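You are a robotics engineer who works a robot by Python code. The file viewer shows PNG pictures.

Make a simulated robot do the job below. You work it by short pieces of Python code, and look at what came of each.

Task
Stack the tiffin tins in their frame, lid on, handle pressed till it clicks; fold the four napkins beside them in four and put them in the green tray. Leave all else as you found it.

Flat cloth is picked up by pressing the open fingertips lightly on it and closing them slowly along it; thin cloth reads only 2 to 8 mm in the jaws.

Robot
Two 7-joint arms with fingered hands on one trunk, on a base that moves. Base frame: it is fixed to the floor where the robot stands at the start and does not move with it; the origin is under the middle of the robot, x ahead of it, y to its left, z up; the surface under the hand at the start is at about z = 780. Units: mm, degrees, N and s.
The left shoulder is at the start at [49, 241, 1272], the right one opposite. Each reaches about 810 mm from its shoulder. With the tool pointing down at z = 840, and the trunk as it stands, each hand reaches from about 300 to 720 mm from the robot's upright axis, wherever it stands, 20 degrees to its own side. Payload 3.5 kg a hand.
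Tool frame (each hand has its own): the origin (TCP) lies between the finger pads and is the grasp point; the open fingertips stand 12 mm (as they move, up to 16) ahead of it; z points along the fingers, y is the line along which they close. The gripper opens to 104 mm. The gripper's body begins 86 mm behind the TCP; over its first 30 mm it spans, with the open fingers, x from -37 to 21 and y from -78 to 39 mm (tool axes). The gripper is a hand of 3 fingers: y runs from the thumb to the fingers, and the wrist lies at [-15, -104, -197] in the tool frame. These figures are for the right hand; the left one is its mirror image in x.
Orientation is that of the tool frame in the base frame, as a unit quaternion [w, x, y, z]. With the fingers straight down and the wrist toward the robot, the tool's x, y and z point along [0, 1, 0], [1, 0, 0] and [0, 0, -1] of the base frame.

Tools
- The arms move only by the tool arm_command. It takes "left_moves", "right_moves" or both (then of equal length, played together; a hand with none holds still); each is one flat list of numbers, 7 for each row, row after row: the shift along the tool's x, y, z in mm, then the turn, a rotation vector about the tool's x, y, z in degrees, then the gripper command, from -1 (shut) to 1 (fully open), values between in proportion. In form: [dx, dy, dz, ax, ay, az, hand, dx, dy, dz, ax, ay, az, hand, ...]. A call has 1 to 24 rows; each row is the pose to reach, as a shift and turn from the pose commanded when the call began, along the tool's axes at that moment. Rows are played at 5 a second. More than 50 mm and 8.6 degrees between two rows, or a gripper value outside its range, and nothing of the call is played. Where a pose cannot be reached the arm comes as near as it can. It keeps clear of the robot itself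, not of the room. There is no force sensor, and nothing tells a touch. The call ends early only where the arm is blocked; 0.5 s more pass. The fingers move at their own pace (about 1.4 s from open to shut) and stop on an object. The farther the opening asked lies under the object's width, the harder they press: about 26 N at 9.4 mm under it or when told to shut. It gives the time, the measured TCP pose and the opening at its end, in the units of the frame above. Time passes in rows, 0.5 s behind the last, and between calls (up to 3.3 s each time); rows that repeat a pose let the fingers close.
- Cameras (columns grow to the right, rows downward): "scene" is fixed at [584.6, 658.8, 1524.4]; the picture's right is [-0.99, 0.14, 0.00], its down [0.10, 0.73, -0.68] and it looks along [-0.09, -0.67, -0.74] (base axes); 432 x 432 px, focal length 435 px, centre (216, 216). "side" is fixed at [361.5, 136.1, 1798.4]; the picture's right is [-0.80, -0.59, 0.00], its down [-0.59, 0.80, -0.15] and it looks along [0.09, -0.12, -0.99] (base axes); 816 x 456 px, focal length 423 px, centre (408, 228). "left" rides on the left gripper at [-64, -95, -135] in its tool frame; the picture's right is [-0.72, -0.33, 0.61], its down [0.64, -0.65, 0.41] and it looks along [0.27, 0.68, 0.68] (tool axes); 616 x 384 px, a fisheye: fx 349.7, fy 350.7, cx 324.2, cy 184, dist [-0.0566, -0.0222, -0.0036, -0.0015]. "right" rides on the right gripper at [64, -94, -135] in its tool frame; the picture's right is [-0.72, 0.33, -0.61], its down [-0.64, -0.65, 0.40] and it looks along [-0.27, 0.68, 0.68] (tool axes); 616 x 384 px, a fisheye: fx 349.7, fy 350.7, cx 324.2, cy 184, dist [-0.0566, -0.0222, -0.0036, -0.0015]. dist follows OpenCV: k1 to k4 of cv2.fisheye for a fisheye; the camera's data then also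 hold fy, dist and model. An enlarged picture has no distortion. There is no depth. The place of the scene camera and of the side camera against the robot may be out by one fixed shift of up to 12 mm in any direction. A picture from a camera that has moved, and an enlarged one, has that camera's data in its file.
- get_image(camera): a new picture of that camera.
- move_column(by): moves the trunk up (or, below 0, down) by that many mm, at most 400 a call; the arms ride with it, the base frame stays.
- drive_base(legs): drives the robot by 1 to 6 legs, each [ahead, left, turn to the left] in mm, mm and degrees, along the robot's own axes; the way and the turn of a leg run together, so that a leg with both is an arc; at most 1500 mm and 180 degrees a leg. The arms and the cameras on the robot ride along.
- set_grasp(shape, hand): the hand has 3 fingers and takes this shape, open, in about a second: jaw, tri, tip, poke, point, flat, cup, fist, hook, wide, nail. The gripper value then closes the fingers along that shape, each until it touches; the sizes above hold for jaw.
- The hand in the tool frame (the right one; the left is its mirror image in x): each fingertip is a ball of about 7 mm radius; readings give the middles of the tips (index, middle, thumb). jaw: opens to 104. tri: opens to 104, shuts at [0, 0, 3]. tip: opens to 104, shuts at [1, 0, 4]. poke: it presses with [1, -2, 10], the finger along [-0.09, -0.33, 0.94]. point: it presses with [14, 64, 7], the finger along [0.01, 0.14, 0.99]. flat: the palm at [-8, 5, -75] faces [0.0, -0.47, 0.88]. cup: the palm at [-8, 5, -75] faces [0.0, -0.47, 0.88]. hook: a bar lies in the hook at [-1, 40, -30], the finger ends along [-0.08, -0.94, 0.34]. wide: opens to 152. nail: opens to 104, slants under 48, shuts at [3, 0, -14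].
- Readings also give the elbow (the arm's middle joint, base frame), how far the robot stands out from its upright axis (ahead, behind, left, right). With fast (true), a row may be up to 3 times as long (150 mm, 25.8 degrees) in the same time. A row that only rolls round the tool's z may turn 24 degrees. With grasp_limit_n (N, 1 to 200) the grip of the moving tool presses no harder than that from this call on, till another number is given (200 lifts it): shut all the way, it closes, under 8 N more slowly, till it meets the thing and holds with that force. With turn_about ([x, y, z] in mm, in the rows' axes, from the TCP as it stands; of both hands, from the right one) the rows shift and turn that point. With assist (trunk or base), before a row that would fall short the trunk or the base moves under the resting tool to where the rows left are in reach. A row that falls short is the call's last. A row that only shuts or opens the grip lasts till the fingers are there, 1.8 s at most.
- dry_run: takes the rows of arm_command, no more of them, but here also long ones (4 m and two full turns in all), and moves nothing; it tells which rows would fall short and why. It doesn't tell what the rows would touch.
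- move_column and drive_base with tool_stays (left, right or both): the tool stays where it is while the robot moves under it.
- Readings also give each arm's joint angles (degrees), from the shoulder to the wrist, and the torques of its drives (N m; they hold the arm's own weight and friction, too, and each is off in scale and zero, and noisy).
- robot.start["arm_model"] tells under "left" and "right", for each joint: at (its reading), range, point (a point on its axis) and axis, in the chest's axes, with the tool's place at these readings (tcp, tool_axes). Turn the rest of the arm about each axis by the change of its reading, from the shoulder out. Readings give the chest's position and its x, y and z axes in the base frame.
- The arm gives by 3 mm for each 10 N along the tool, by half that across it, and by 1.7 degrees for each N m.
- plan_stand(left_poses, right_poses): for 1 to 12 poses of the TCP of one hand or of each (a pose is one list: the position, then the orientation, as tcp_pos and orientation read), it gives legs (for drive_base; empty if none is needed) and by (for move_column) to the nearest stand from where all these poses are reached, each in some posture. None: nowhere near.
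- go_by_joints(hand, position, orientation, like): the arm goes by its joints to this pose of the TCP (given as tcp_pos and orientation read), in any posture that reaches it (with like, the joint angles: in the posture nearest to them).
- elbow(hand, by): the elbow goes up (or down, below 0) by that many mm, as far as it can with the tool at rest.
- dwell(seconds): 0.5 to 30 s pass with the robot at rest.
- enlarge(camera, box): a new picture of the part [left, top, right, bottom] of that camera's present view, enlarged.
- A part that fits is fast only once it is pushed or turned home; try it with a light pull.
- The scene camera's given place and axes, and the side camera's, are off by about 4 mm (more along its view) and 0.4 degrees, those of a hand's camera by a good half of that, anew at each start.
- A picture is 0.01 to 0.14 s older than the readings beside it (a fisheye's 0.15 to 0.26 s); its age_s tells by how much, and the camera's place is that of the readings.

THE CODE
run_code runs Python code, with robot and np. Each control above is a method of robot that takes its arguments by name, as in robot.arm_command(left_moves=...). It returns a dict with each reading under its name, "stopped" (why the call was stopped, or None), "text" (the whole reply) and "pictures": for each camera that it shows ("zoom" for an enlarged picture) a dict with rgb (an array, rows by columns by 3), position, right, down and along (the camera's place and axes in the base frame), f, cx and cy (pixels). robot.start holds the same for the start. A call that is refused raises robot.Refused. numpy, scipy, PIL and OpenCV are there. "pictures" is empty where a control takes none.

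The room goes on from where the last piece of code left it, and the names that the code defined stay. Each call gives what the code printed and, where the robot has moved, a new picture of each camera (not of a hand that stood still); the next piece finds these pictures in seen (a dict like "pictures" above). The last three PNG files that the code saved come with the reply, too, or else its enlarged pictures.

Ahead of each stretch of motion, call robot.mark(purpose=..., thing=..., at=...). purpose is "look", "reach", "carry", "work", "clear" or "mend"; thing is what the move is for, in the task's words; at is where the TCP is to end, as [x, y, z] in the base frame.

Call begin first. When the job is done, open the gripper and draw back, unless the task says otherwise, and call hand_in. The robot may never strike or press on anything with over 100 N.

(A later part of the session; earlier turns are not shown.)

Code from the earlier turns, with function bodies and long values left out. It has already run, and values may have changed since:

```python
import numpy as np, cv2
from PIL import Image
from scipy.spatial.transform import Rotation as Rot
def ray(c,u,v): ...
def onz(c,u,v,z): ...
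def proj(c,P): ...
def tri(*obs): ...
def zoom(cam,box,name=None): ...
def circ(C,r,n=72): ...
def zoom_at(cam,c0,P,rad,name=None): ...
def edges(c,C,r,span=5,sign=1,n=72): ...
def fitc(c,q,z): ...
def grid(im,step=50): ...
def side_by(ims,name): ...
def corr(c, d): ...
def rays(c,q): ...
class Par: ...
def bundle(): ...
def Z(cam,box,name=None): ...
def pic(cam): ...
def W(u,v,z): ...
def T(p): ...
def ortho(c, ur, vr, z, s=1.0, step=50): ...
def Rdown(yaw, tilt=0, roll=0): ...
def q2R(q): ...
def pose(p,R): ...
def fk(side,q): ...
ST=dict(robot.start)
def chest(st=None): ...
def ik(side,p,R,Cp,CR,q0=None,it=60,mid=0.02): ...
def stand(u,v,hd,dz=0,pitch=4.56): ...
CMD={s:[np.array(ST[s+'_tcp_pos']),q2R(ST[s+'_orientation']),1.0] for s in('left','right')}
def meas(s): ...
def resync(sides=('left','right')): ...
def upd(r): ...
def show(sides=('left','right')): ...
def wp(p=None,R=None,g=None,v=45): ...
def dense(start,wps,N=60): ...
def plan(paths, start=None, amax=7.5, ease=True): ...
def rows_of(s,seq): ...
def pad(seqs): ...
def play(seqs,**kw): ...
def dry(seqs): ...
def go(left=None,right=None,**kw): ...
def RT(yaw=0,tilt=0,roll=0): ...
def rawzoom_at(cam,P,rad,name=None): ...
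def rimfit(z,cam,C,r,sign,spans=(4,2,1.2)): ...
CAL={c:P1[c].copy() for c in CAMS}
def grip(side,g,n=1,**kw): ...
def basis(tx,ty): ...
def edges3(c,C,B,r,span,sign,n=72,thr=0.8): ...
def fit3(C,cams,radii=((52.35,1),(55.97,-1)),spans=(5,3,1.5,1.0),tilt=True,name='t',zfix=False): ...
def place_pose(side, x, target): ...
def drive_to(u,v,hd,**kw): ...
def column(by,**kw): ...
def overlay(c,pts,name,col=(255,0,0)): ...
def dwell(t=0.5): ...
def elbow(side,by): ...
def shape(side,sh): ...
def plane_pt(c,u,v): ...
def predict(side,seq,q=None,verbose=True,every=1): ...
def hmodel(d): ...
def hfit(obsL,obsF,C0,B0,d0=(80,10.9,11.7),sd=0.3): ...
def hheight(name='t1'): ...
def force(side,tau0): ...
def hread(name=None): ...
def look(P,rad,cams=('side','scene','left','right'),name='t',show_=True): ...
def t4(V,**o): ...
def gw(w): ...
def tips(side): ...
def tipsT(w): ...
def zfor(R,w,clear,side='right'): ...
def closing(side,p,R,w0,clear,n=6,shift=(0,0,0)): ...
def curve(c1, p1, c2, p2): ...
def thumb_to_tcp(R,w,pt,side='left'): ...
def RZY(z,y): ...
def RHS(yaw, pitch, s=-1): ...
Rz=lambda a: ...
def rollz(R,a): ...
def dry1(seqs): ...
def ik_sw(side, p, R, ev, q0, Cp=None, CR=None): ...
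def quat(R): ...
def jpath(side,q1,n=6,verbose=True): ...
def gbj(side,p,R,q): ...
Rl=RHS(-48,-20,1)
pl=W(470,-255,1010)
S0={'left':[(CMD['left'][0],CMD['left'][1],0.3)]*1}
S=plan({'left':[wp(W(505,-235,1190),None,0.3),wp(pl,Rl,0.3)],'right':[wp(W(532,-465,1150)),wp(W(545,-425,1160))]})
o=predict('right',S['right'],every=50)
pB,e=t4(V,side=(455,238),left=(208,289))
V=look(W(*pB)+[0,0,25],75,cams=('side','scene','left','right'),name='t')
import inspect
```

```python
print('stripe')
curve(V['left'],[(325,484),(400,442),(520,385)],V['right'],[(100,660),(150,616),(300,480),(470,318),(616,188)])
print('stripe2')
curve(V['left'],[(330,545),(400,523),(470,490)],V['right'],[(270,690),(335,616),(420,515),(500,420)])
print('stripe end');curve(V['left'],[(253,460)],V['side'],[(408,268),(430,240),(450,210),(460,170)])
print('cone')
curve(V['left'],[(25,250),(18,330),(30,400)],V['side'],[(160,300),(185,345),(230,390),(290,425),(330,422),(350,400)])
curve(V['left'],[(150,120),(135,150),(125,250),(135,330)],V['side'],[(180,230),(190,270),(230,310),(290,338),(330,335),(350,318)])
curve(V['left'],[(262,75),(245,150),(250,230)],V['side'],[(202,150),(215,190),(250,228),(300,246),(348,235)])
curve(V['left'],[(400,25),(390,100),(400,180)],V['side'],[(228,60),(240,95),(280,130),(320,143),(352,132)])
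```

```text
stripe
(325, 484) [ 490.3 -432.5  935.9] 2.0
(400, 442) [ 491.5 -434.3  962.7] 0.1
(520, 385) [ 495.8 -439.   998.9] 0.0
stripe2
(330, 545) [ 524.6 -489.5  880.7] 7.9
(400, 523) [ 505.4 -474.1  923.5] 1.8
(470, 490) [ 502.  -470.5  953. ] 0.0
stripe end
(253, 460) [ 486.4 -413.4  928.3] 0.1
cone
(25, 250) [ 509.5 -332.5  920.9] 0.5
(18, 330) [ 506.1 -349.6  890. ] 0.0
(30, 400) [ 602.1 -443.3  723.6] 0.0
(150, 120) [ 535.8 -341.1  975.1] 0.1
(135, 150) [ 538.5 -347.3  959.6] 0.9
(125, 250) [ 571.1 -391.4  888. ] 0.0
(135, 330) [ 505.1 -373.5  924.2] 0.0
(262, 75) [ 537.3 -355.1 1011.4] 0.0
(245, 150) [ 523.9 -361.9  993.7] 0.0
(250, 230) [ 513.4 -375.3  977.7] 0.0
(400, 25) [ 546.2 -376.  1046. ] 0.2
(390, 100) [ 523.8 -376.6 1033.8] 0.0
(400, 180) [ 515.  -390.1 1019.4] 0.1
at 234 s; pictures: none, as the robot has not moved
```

```python
Rl=RHS(-55,-22,1);tg=W(488,-420,943)
pre=tg-50*Rl[:,2]
S=plan({'left':[wp(W(450,-335,985),Rl,gw(46)),wp(pre,Rl,gw(42),v=30)]})
o=predict('left',S['left']+[(tg,Rl,0)],every=50)
robot.mark(purpose='reach',thing='brown napkin: second corner',at=[float(x) for x in tg])
if dry1(S):
    play(S);dwell(0.5);show(['left']);print(tips('left'))
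V=look(W(485,-405,945),75,name='t')
```

```text
l 0 [ 460. -277. 1005.] e 0.0 mg 29 elb [124.  40. 996.] wr [ 259. -196. 1061.] frame 151 [ 10.  14. -46. 115. -42. -60. 133.]
l 5 [ 488. -420.  943.] e 0.0 mg 16 elb [ 162.  -79. 1015.] wr [ 294. -326. 1003.] frame 233 [ 23.  -7. -52.  76. -54. -51. 147.]
5 every row is in reach
left uvz [ 462.4 -383.6  961. ] err [ 1.  -1.5 -0.7] rot [0.2 0.  0.5] w 42.8 q [ 17.  -1. -52.  92. -51. -55. 140.] elb [ 140.  -43. 1000.]
t 236.4 base [ -27.6 -231.3] 4.3 chest [  -2.4 -232.7 1291.1] stopped None
[[ 488.3 -372.7  964.5]
 [ 484.2 -366.7  949.3]
 [ 440.4 -402.9  959.8]]
views ['side', 'scene', 'left', 'right']
at 236 s; pictures: scene, left, side, t_f.png, t_h.png
```

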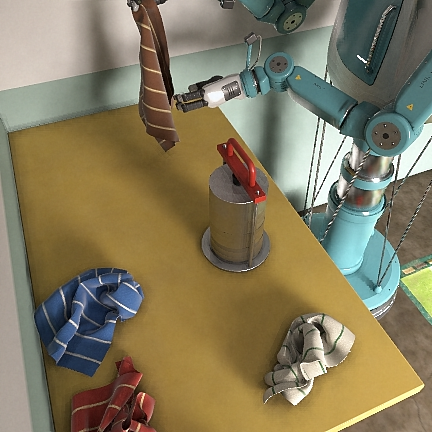

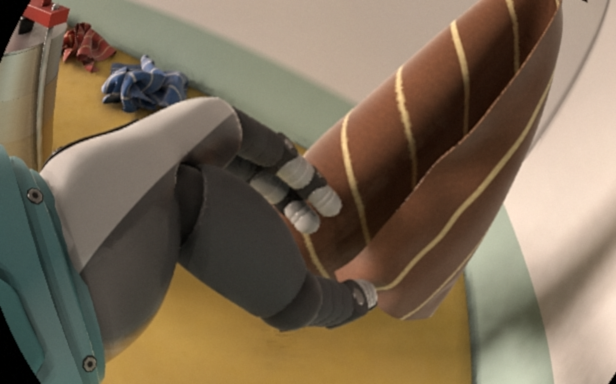

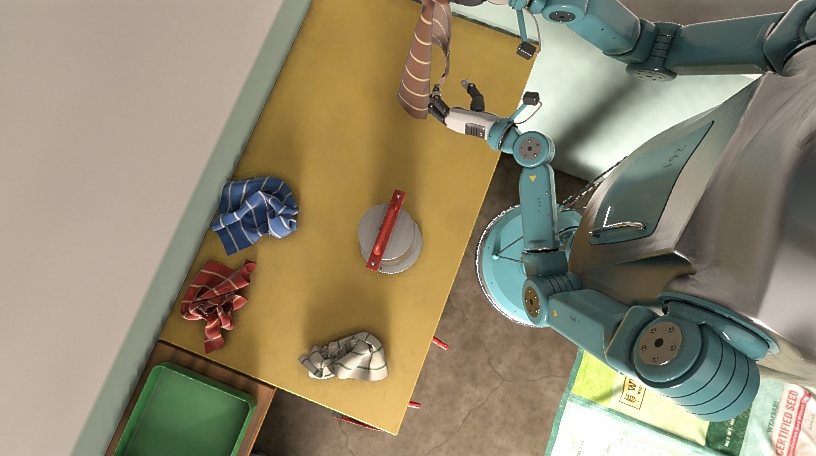

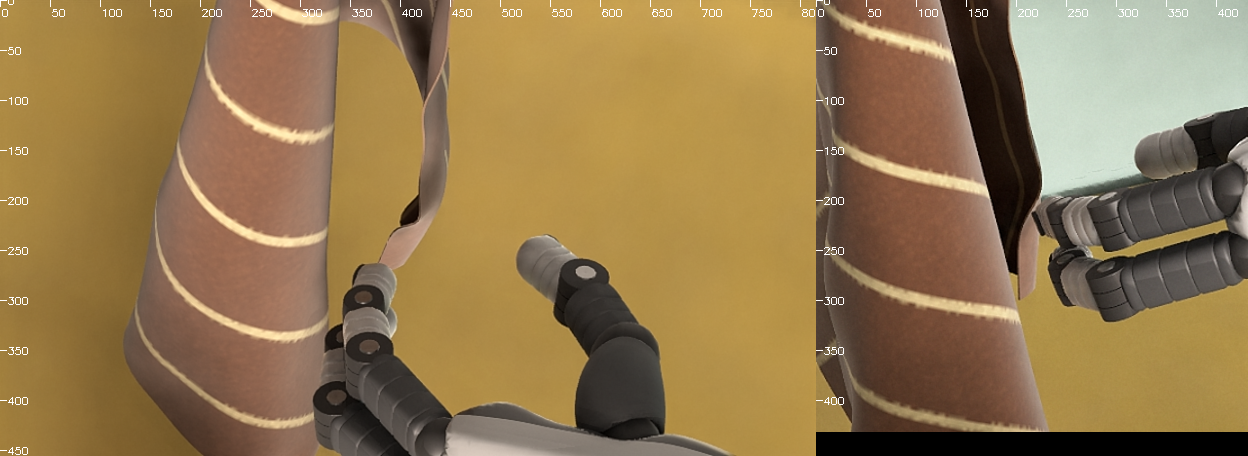

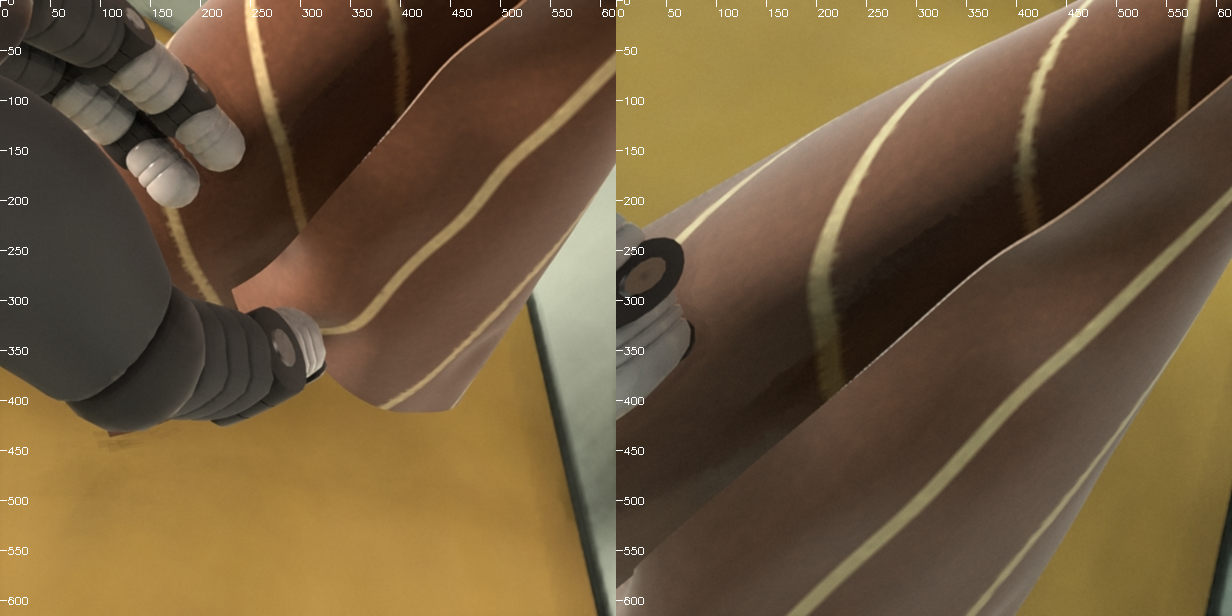

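```python
tg=W(491,-419,942)
mid=tg-22*Rl[:,2]+4*Rl[:,1]
S=plan({'left':[wp(mid,Rl,gw(42),v=20),wp(tg+2*Rl[:,1],Rl,gw(40),v=16)]})
S['left']+=[(tg,Rl,gw(w)) for w in(30,20,10,0,0)]
play(S,grasp_limit_n=12);show(['left']);print(tips('left'))
V=look(W(488,-412,945),60,name='t')
```

```text
left uvz [ 492.1 -420.1  941.7] err [ 1.1 -1.1 -0.3] rot [0.2 0.  0.5] w 3.5 q [ 30.  -3. -62.  75. -48. -57. 154.] elb [ 195.  -68. 1026.]
t 238.9 base [ -27.6 -231.3] 4.3 chest [  -2.5 -232.6 1291.4] stopped None
[[ 502.6 -420.2  945.8]
 [ 496.2 -417.3  930.3]
 [ 484.6 -428.7  940.5]]
views ['side', 'scene', 'left', 'right']
at 241 s; pictures: scene, left, side, t_f.png, t_h.png
```

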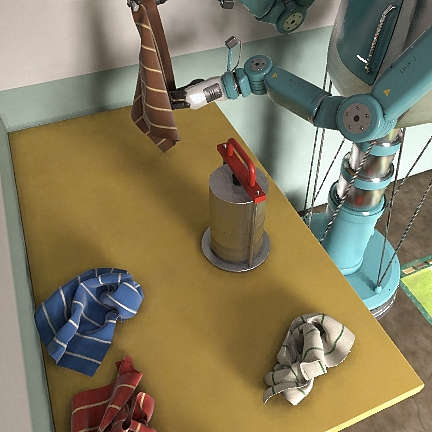

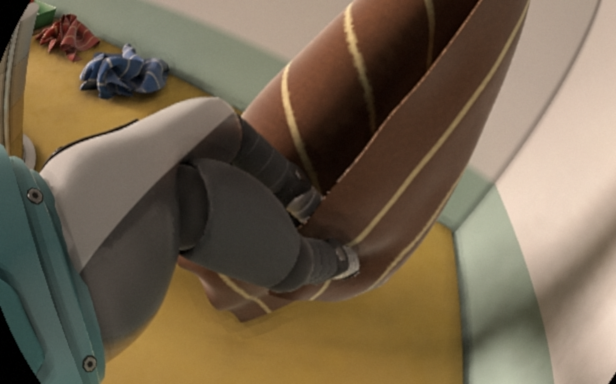

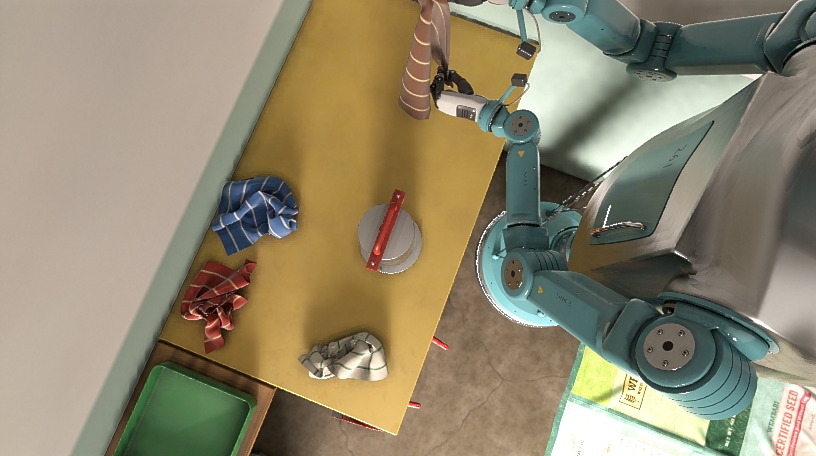

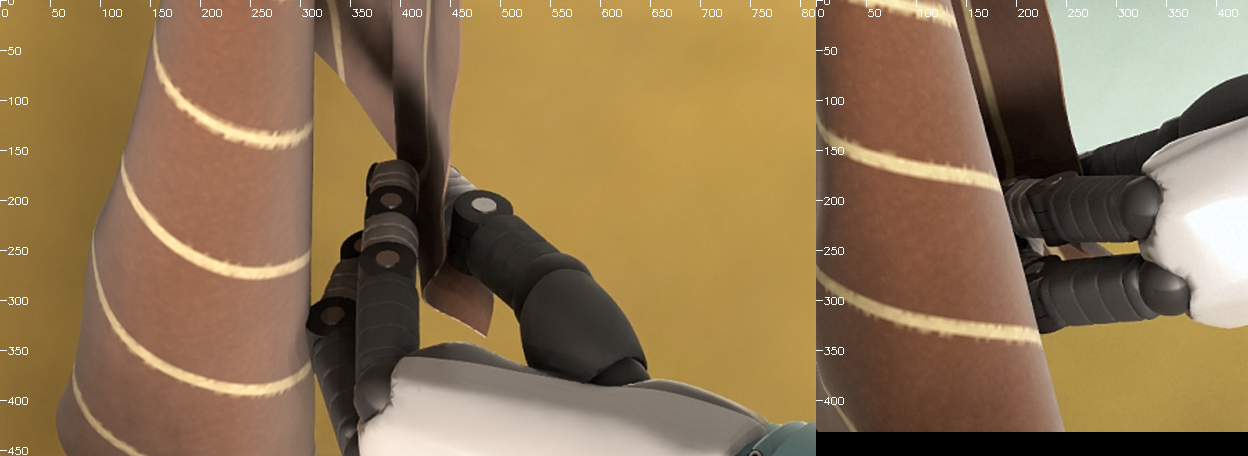

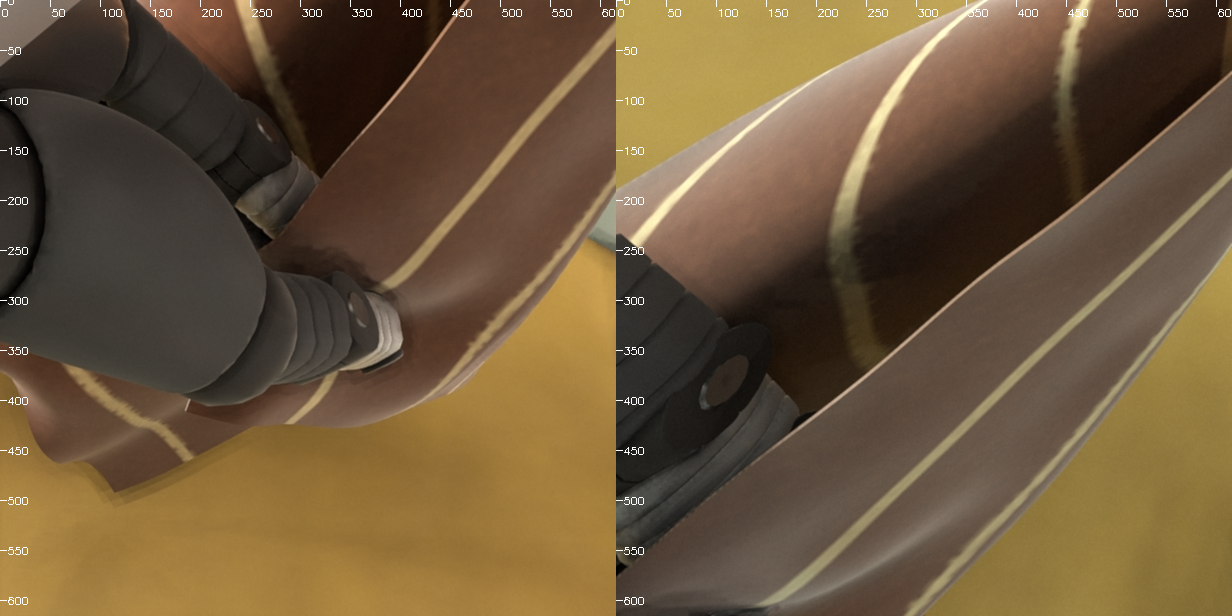

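```python
VR,VL=-455,-238
def both(u,z,tilt,v=35,g=None,dv=0,yl=-12,yr=3):
    return wp(W(u,VL+dv,z),RT(yl,tilt),g,v),wp(W(u,VR+dv,z),RT(yr,tilt),g,v)
def plan2(ws,start=None,**kw): return plan({'left':[w[0] for w in ws],'right':[w[1] for w in ws]},start=start,**kw)
from scipy.spatial.transform import Slerp
def slerp(R0,R1,t): return Slerp([0,1],Rot.from_matrix([R0,R1]))(t).as_matrix()
e=both(440,1060,45)
ws=[(wp(W(455,-350,965),slerp(CMD['left'][1],e[0]['R'],0.3)),wp(W(505,-440,1135),slerp(CMD['right'][1],e[1]['R'],0.3))),
    (wp(W(440,-275,1015),slerp(CMD['left'][1],e[0]['R'],0.7)),wp(W(462,-450,1090),slerp(CMD['right'][1],e[1]['R'],0.7))),e]
S=plan2(ws)
print([round(np.linalg.norm(a[0]-b[0])) for a,b in zip(S['left'],S['right'])])
end=lambda S:{s:S[s][-1] for s in S}
S2=plan2([both(400,1025,40),both(540,880,35),both(500,870,40),both(390,797,45)],start=end(S))
for s in('left','right'): o=predict(s,S[s]+S2[s],every=3)
dry1({s:S[s]+S2[s] for s in S})
```

```text
[219, 210, 203, 197, 192, 189, 188, 191, 196, 203, 212, 217]
l 0 [ 483. -406.  945.] e 0.0 mg 23 elb [ 193.  -50. 1021.] wr [ 289. -313. 1007.] frame 209 [ 29.   0. -63.  81. -47. -59. 149.]
l 3 [ 454. -345.  967.] e 0.0 mg 35 elb [ 197.   12. 1019.] wr [ 257. -261. 1035.] frame 204 [ 27.  12. -67. 101. -44. -70. 126.]
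l 6 [ 441. -292. 1001.] e 0.0 mg 28 elb [ 214.   58. 1034.] wr [ 242. -218. 1070.] frame 173 [ 30.  22. -71. 116. -42. -79. 105.]
l 9 [ 440. -253. 1039.] e 0.0 mg 18 elb [ 237.   87. 1059.] wr [ 236. -189. 1107.] frame 140 [ 36.  28. -74. 126. -39. -85.  85.]
l 12 [ 423. -238. 1050.] e 0.0 mg 13 elb [ 244.   94. 1066.] wr [ 220. -179. 1122.] frame 135 [ 38.  30. -76. 131. -38. -90.  74.]
l 15 [ 436. -238.  973.] e 0.0 mg 24 elb [ 232.   99. 1059.] wr [ 240. -181. 1066.] frame 126 [ 35.  30. -77. 120. -36. -82.  81.]
l 18 [ 513. -238.  910.] e 0.0 mg 45 elb [ 247.   82. 1064.] wr [ 321. -182. 1010.] frame 102 [ 39.  28. -76.  99. -33. -65.  90.]
l 21 [ 484. -238.  864.] e 0.0 mg 48 elb [ 219.   74. 1042.] wr [ 283. -180.  944.] frame 112 [ 32.  25. -79.  91. -50. -65. 102.]
l 24 [ 402. -238.  809.] e 0.0 mg 42 elb [ 173.   62. 1015.] wr [ 196. -179.  875.] frame 139 [ 23.  21. -86.  83. -66. -73. 113.]
l 25 [ 390. -238.  797.] e 0.0 mg 41 elb [ 166.   57. 1011.] wr [ 184. -179.  863.] frame 145 [ 22.  20. -87.  81. -68. -74. 116.]
r 0 [ 537. -428. 1156.] e 0.0 mg 30 elb [ 104. -555. 1030.] wr [ 322. -479. 1189.] frame 347 [ 28.  13. -22. 114.   7. -40.   7.]
r 3 [ 502. -441. 1133.] e 0.0 mg 23 elb [  68. -554. 1015.] wr [ 287. -484. 1175.] frame 345 [ 20.  14. -19. 121.   6. -43.   9.]
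r 6 [ 472. -448. 1102.] e 0.0 mg 18 elb [  30. -546. 1002.] wr [ 257. -484. 1153.] frame 340 [ 13.  13. -18. 126.   3. -44.  10.]
r 9 [ 449. -453. 1073.] e 0.0 mg 16 elb [  -1. -536.  995.] wr [ 236. -483. 1134.] frame 340 [  6.  12. -16. 128.   0. -43.  11.]
r 12 [ 423. -455. 1050.] e 0.0 mg 13 elb [ -30. -531.  993.] wr [ 213. -481. 1122.] frame 341 [  0.  12. -15. 131.  -1. -44.  12.]
r 15 [ 436. -455.  973.] e 0.0 mg 25 elb [ -32. -526.  992.] wr [ 234. -481. 1066.] frame 337 [ -0.  12. -17. 119.  -2. -37.  12.]
r 18 [ 513. -455.  910.] e 0.0 mg 30 elb [  37. -515.  997.] wr [ 315. -481. 1010.] frame 336 [ 13.   7. -19.  93.  -1. -26.  11.]
r 21 [ 484. -455.  864.] e 0.0 mg 29 elb [   1. -500.  990.] wr [ 277. -481.  944.] frame 334 [  5.   6. -16.  87.  -4.  -8.  10.]
r 24 [ 402. -455.  809.] e 0.0 mg 28 elb [ -66. -487.  990.] wr [ 189. -481.  875.] frame 342 [ -8.   5. -12.  84.  -6.  10.   8.]
r 25 [ 390. -455.  797.] e 0.0 mg 28 elb [ -71. -485.  990.] wr [ 178. -481.  863.] frame 345 [ -9.   5. -12.  82.  -6.  13.   8.]
26 every row is in reach
at 241 s; pictures: scene, side
```

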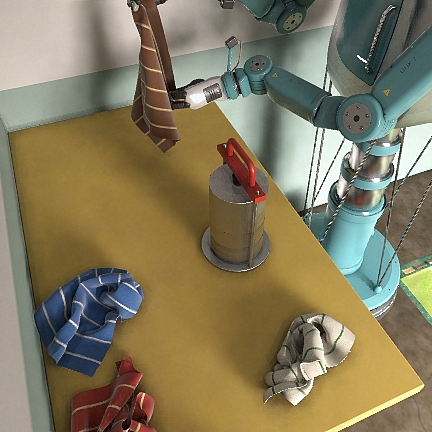

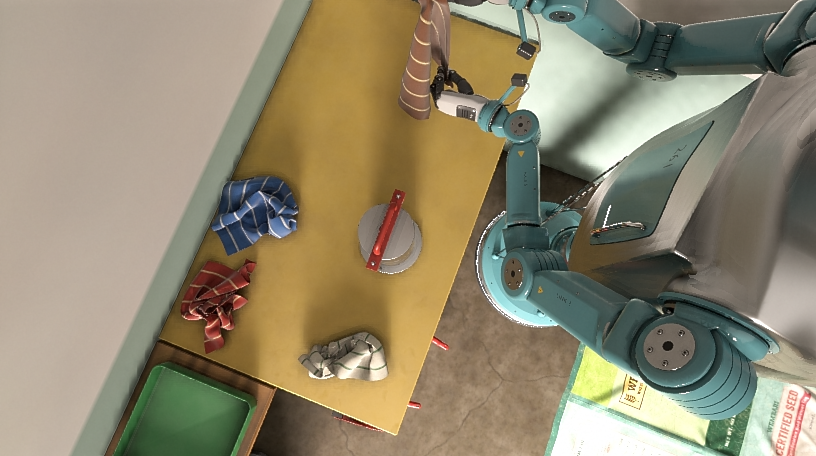

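```python
e=both(440,1075,45)
ws=[(wp(W(455,-345,990),slerp(CMD['left'][1],e[0]['R'],0.3)),wp(W(510,-440,1150),slerp(CMD['right'][1],e[1]['R'],0.3))),
    (wp(W(440,-270,1045),slerp(CMD['left'][1],e[0]['R'],0.7)),wp(W(465,-450,1112),slerp(CMD['right'][1],e[1]['R'],0.7))),e]
S=plan2(ws)
print([round(np.linalg.norm(a[0]-b[0])) for a,b in zip(S['left'],S['right'])])
o=predict('right',S['right'],verbose=False)
robot.mark(purpose='work',thing='brown napkin: spread it',at=[float(x) for x in e[0]['p']])
if min(T(x[3][3])[1] for x in o)>-585 and dry1(S):
    play(S);dwell(1.5);show()
V=look(W(450,-346,960),230,name='t')
```

```text
[217, 206, 198, 193, 189, 188, 189, 193, 198, 205, 213, 217]
12 every row is in reach
left uvz [ 439.9 -239.3 1074.7] err [-0.1 -1.3 -0.3] rot [ 0.1 -0.2  0.5] w 0.0 q [ 41.  30. -74. 132. -35. -90.  72.] elb [ 257.   90. 1075.]
right uvz [ 439.6 -455.2 1075.2] err [-0.4 -0.2  0.2] rot [-0.2  0.3 -0. ] w 2.0 q [  6.  12. -16. 130.  -1. -47.  13.] elb [  -4. -535.  994.]
t 245.6 base [ -27.6 -231.3] 4.3 chest [  -2.5 -232.6 1291.3] stopped None
views ['side', 'scene', 'left', 'right']
at 246 s; pictures: scene, right, left, side, t_f.png, t_h.png
```

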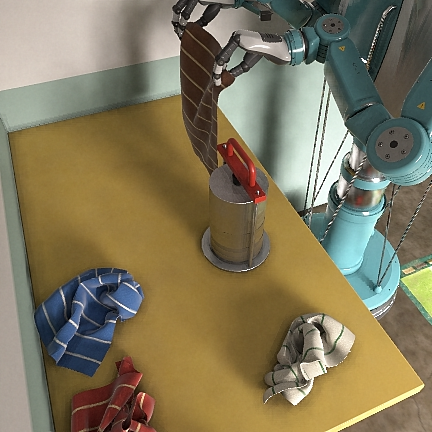

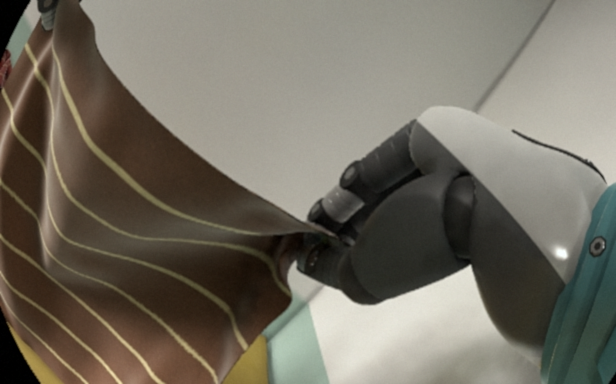

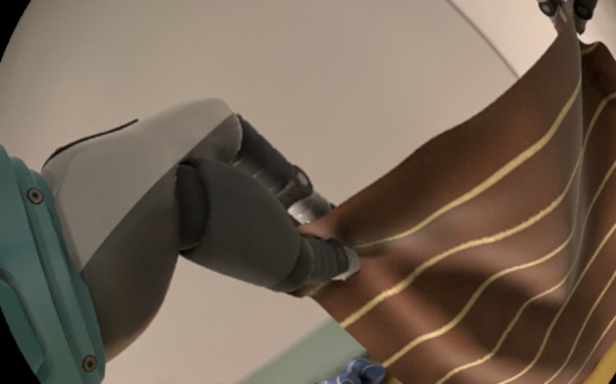

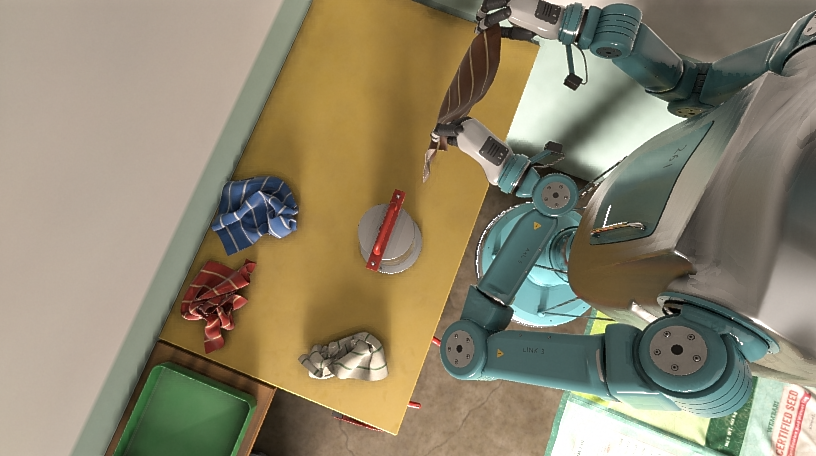

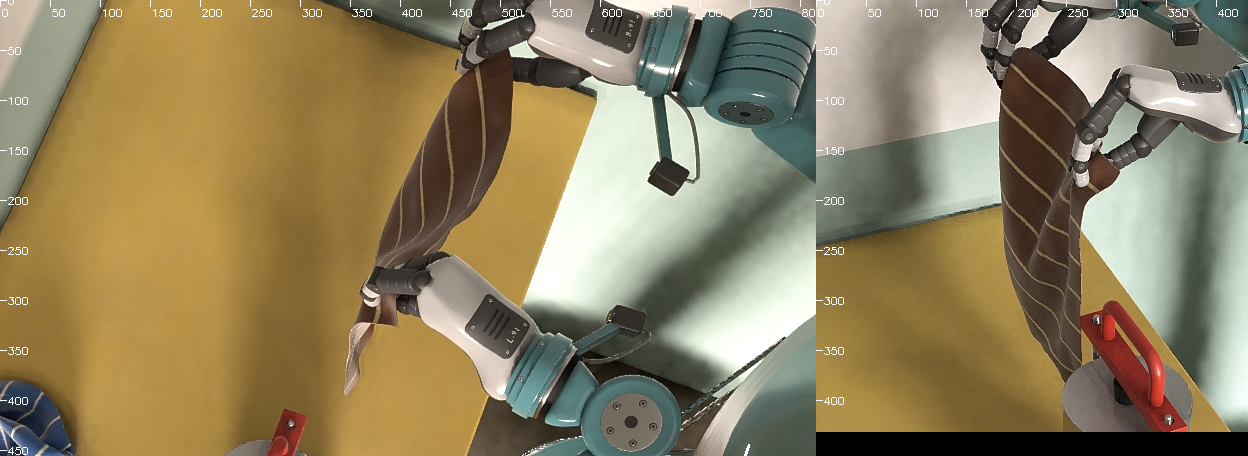

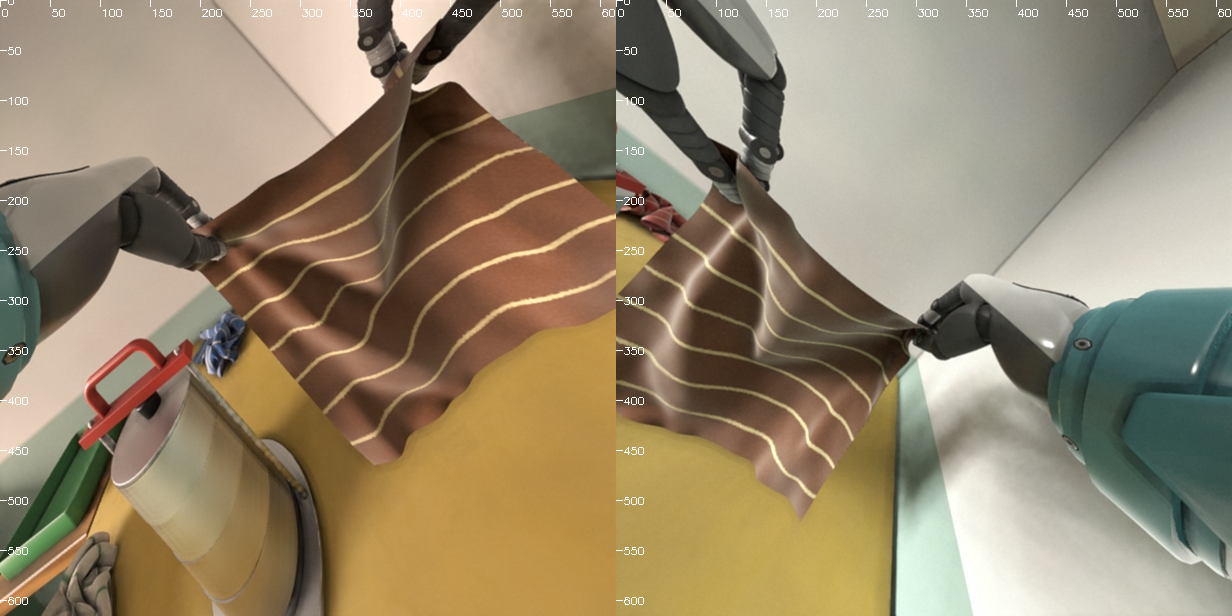

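```python
print('A',t4(V,left=(375,465),side=(346,395)))
print('B',t4(V,left=(200,268),side=(397,326)))
V1=look(W(440,-455,1070),65,name='t')
V2=look(W(445,-470,850),70,cams=('left','right'),name='u')
```

```text
A (array([ 451.7, -211.7,  807.2]), array([0.4, 0.4]))
B (array([ 419.2, -219. , 1068.6]), array([2.7, 2.7]))
views ['side', 'scene', 'left', 'right']
views ['right']
at 246 s; pictures: t_f.png, t_h.png, u_h.png
```

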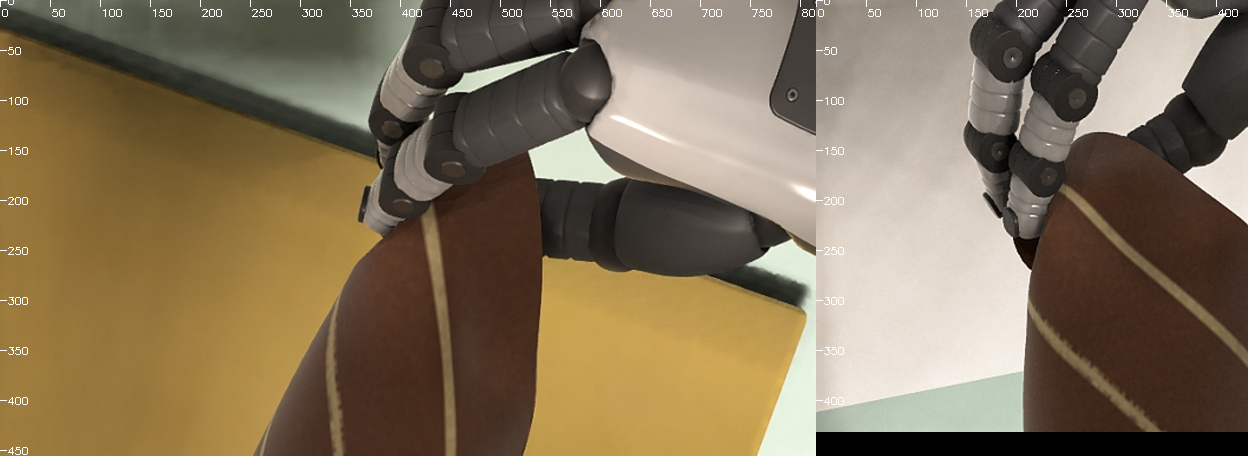

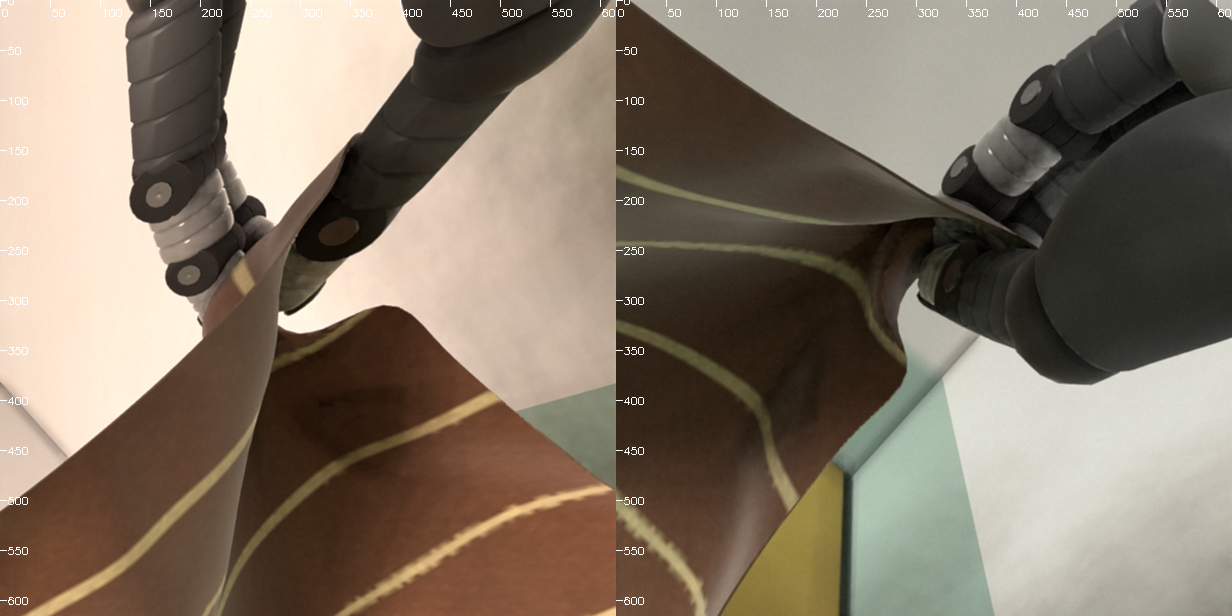

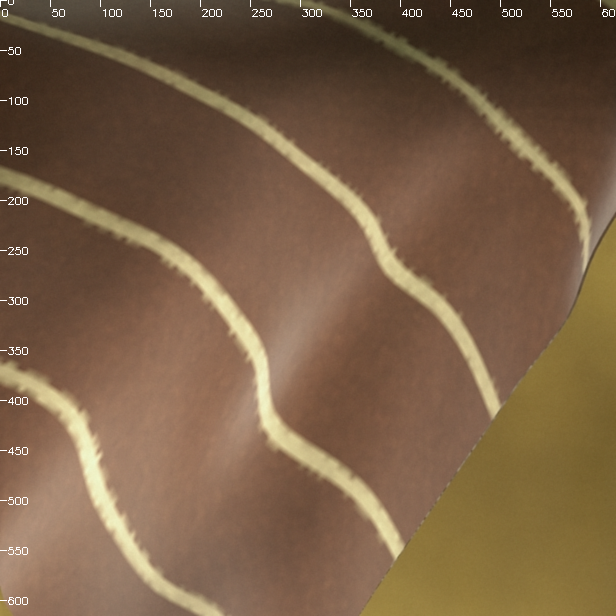

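```python
V=look(W(440,-346,1040),130,cams=('side','left','right'),name='t')
```

```text
views ['side', 'left', 'right']
at 246 s; pictures: t_f.png, t_h.png
```

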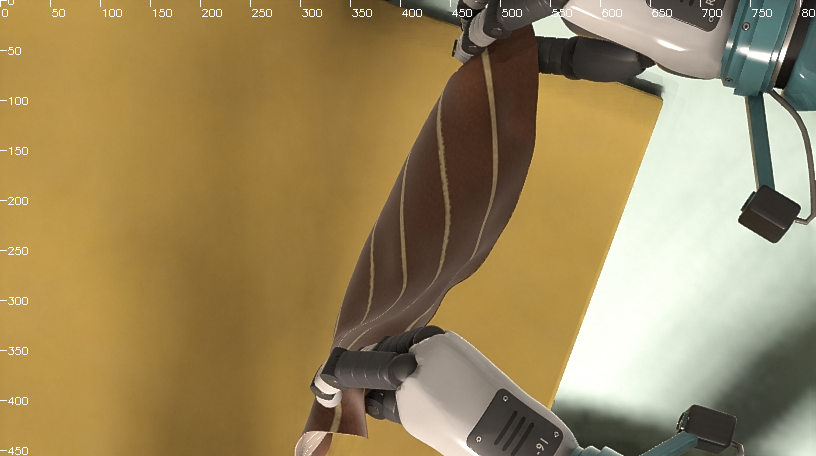

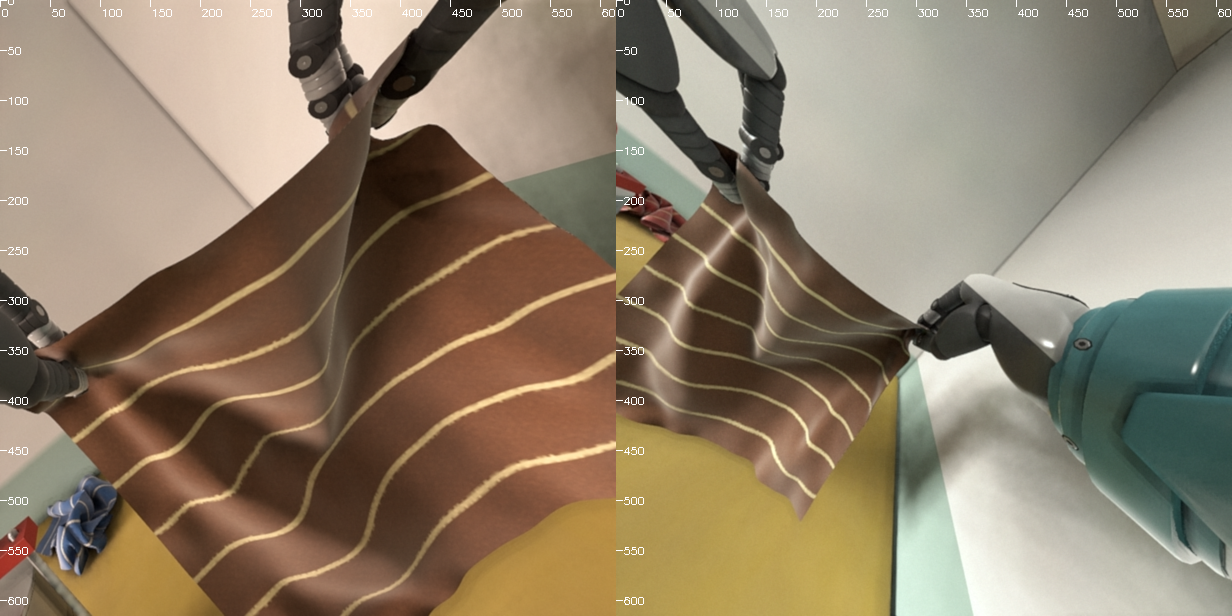

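```python
s1R=[(128,205),(150,240),(180,273),(215,300),(260,320),(300,330)]
curve(V['left'],[(130,358),(200,318),(260,283),(310,243),(350,203)],V['right'],s1R)
curve(V['side'],[(487,60),(493,110),(495,170),(489,215),(473,255)],V['right'],s1R)
print(tips('left'),tips('right'))
print('B',t4(V,left=(48,414),side=(367,437)))
curve(V['left'],[(75,441),(117,486),(157,533),(196,581)],V['right'],[(110,170),(88,203),(56,235),(28,265),(0,298)])
print('right side edge');curve(V['left'],[(432,125),(490,175),(553,228)],V['right'],[(295,335),(283,368),(270,382),(254,410),(237,440),(218,468),(198,497),(185,521)])
```

```text
(130, 358) [ 430.9 -271.8 1058.5] 0.1
(200, 318) [ 416.3 -310.6 1054.9] 0.0
(260, 283) [ 439.2 -354.5 1042. ] 1.4
(310, 243) [ 377.2 -344.9 1064.3] 1.8
(350, 203) [ 383.4 -369.4 1062.9] 1.0
(487, 60) [ 430.8 -445.2 1079.3] 0.3
(493, 110) [ 417.6 -422.4 1072.3] 0.0
(495, 170) [ 404.3 -393.1 1064.2] 0.0
(489, 215) [ 398.5 -368.9 1059.3] 0.2
(473, 255) [ 398.9 -343.3 1058.2] 0.2
[[ 442.9 -246.  1073.3]
 [ 444.  -229.1 1072.8]
 [ 437.1 -237.6 1065.7]] [[ 444.6 -447.3 1077. ]
 [ 446.2 -464.8 1077.5]
 [ 438.2 -456.  1071.6]]
B (array([ 418.3, -218.4, 1067.1]), array([1.7, 1.7]))
(75, 441) [ 454.4 -209.8 1034.4] 0.2
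(117, 486) [ 450.9 -211.8  996.4] 0.3
(157, 533) [ 451.  -210.9  957.4] 0.0
(196, 581) [ 454.7 -207.8  913.9] 0.2
right side edge
(432, 125) [ 417.4 -449.3 1052.9] 0.2
(490, 175) [ 419.5 -456.1 1016.2] 0.1
(553, 228) [ 424.  -466.8  974. ] 0.1
at 246 s; pictures: none, as the robot has not moved
```

```python
VR,VL=-468,-231
for u0,t0 in((350,60),(365,55),(380,55)):
    ws=[both(u0+15,1062,t0),both(u0,1040,t0,v=25),both(u0+45,1015,t0-5,v=30),both(u0+125,950,45,v=30),both(u0+190,875,40,v=30)]
    S=plan2(ws);S2=plan2([both(u0+130,870,42),both(u0+30,800,45)],start=end(S))
    print(u0,t0)
    for s in('left','right'):
        o=predict(s,S[s]+S2[s],verbose=False);print(s,'min margin',min(x[2] for x in o).round(),'elb v',min(T(x[3][3])[1] for x in o).round(),'tiffin',min(x[4] for x in o).round())
    dry1({s:S[s]+S2[s] for s in S})
```

```text
350 60
left min margin 11.0 elb v 65.0 tiffin 89.0
right min margin 10.0 elb v -533.0 tiffin 347.0
20 left hand would fall short: row 3, 4 (row 3: the arm would meet the robot's body; short by 26.0 mm and 3.0 degrees; another posture of the arm reaches the last pose; with assist the robot looks for a place from which the
365 55
left min margin 10.0 elb v 64.0 tiffin 86.0
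right min margin 9.0 elb v -535.0 tiffin 347.0
20 left hand would fall short: row 3, 4 (row 3: the arm would meet the robot's body; short by 21.0 mm and 0.0 degrees; another posture of the arm reaches the last pose; with assist the robot looks for a place from which the
380 55
left min margin 11.0 elb v 59.0 tiffin 83.0
right min margin 11.0 elb v -535.0 tiffin 347.0
20 every row is in reach
at 246 s; pictures: scene, side
```

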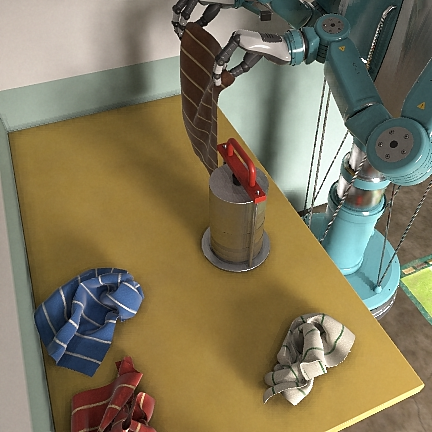

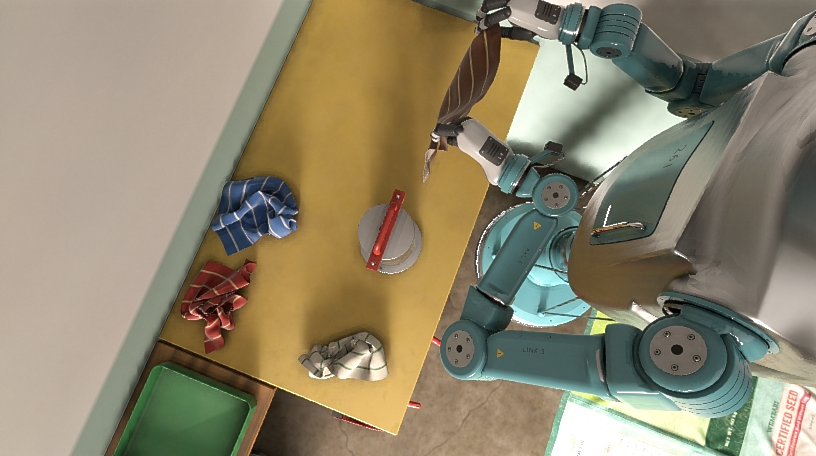

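```python
c=corr(robot.start['pictures']['side'],CAL['side'])
im=ortho(c,(-900,500),(-800,900),0,0.5,100)
c2=pic('side');im2=ortho(c2,(-900,500),(-800,900),0,0.5,100)
Image.fromarray(np.hstack([im,im2])).save('a.png')
print(ST['stands out'],ST['trunk travel left (down, up)'])
```

```text
[520.0, 240.0, 430.0, 360.0] [-385.0, 369.0]
at 246 s; pictures: a.png
```

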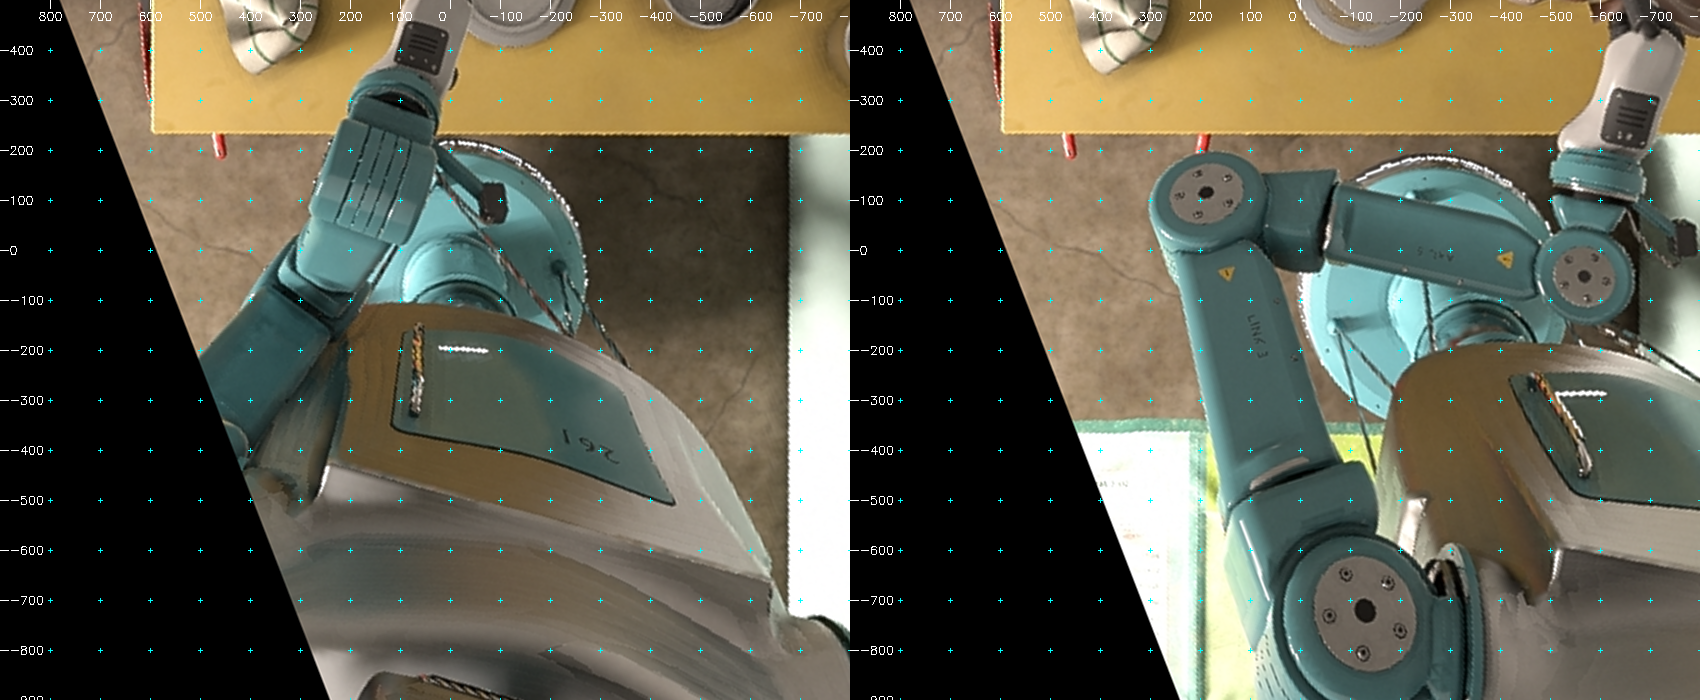

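```python
robot.mark(purpose='work',thing='brown napkin: first fold',at=[float(x) for x in W(535,VL,880)])
drive_to(-67,-231,4.3);show()
u0,t0=345,55
ws=[both(u0+15,1066,t0,v=25),both(u0,1046,t0,v=15),both(u0+45,1020,t0-5,v=25),both(u0+125,955,45,v=30),both(u0+190,885,40,v=30)]
S=plan2(ws)
o=predict('right',S['right'],verbose=False)
print(min(T(x[3][3])[1] for x in o))
if min(T(x[3][3])[1] for x in o)>-585 and dry1(S):
    play(S);dwell(0.5);show()
V=look(W(450,-346,800),230,name='t')
```

```text
left uvz [ 400.  -238.9 1075.4] err [0. 0. 0.] rot [0. 0. 0.] w 0.0 q [ 41.  30. -74. 132. -35. -90.  72.] elb [ 217.   90. 1075.]
right uvz [ 400.2 -454.5 1075.3] err [0. 0. 0.] rot [0. 0. 0.] w 2.0 q [  5.  12. -16. 130.  -1. -46.  13.] elb [ -44. -533.  994.]
t 247.1 base [ -68.7 -225.7] 4.6 chest [ -42.5 -232.3 1291.4] stopped None
-534.3111857063361
14 every row is in reach
left uvz [ 535.6 -231.2  884.5] err [ 0.6 -0.2 -0.5] rot [ 0.2 -0.2  0.2] w 0.0 q [ 42.  24. -77.  80. -41. -55. 102.] elb [ 221.   60. 1069.]
right uvz [ 535.7 -468.4  884.2] err [ 0.7 -0.4 -0.8] rot [ 0.1 -0.2  0.1] w 2.0 q [ 24.   5. -19.  68.  -1.  -9.  13.] elb [  54. -513. 1016.]
t 252.3 base [ -68.8 -225.7] 4.6 chest [ -41.5 -232.5 1291.2] stopped None
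views ['side', 'scene', 'left', 'right']
at 252 s; pictures: scene, right, left, side, t_f.png, t_h.png
```

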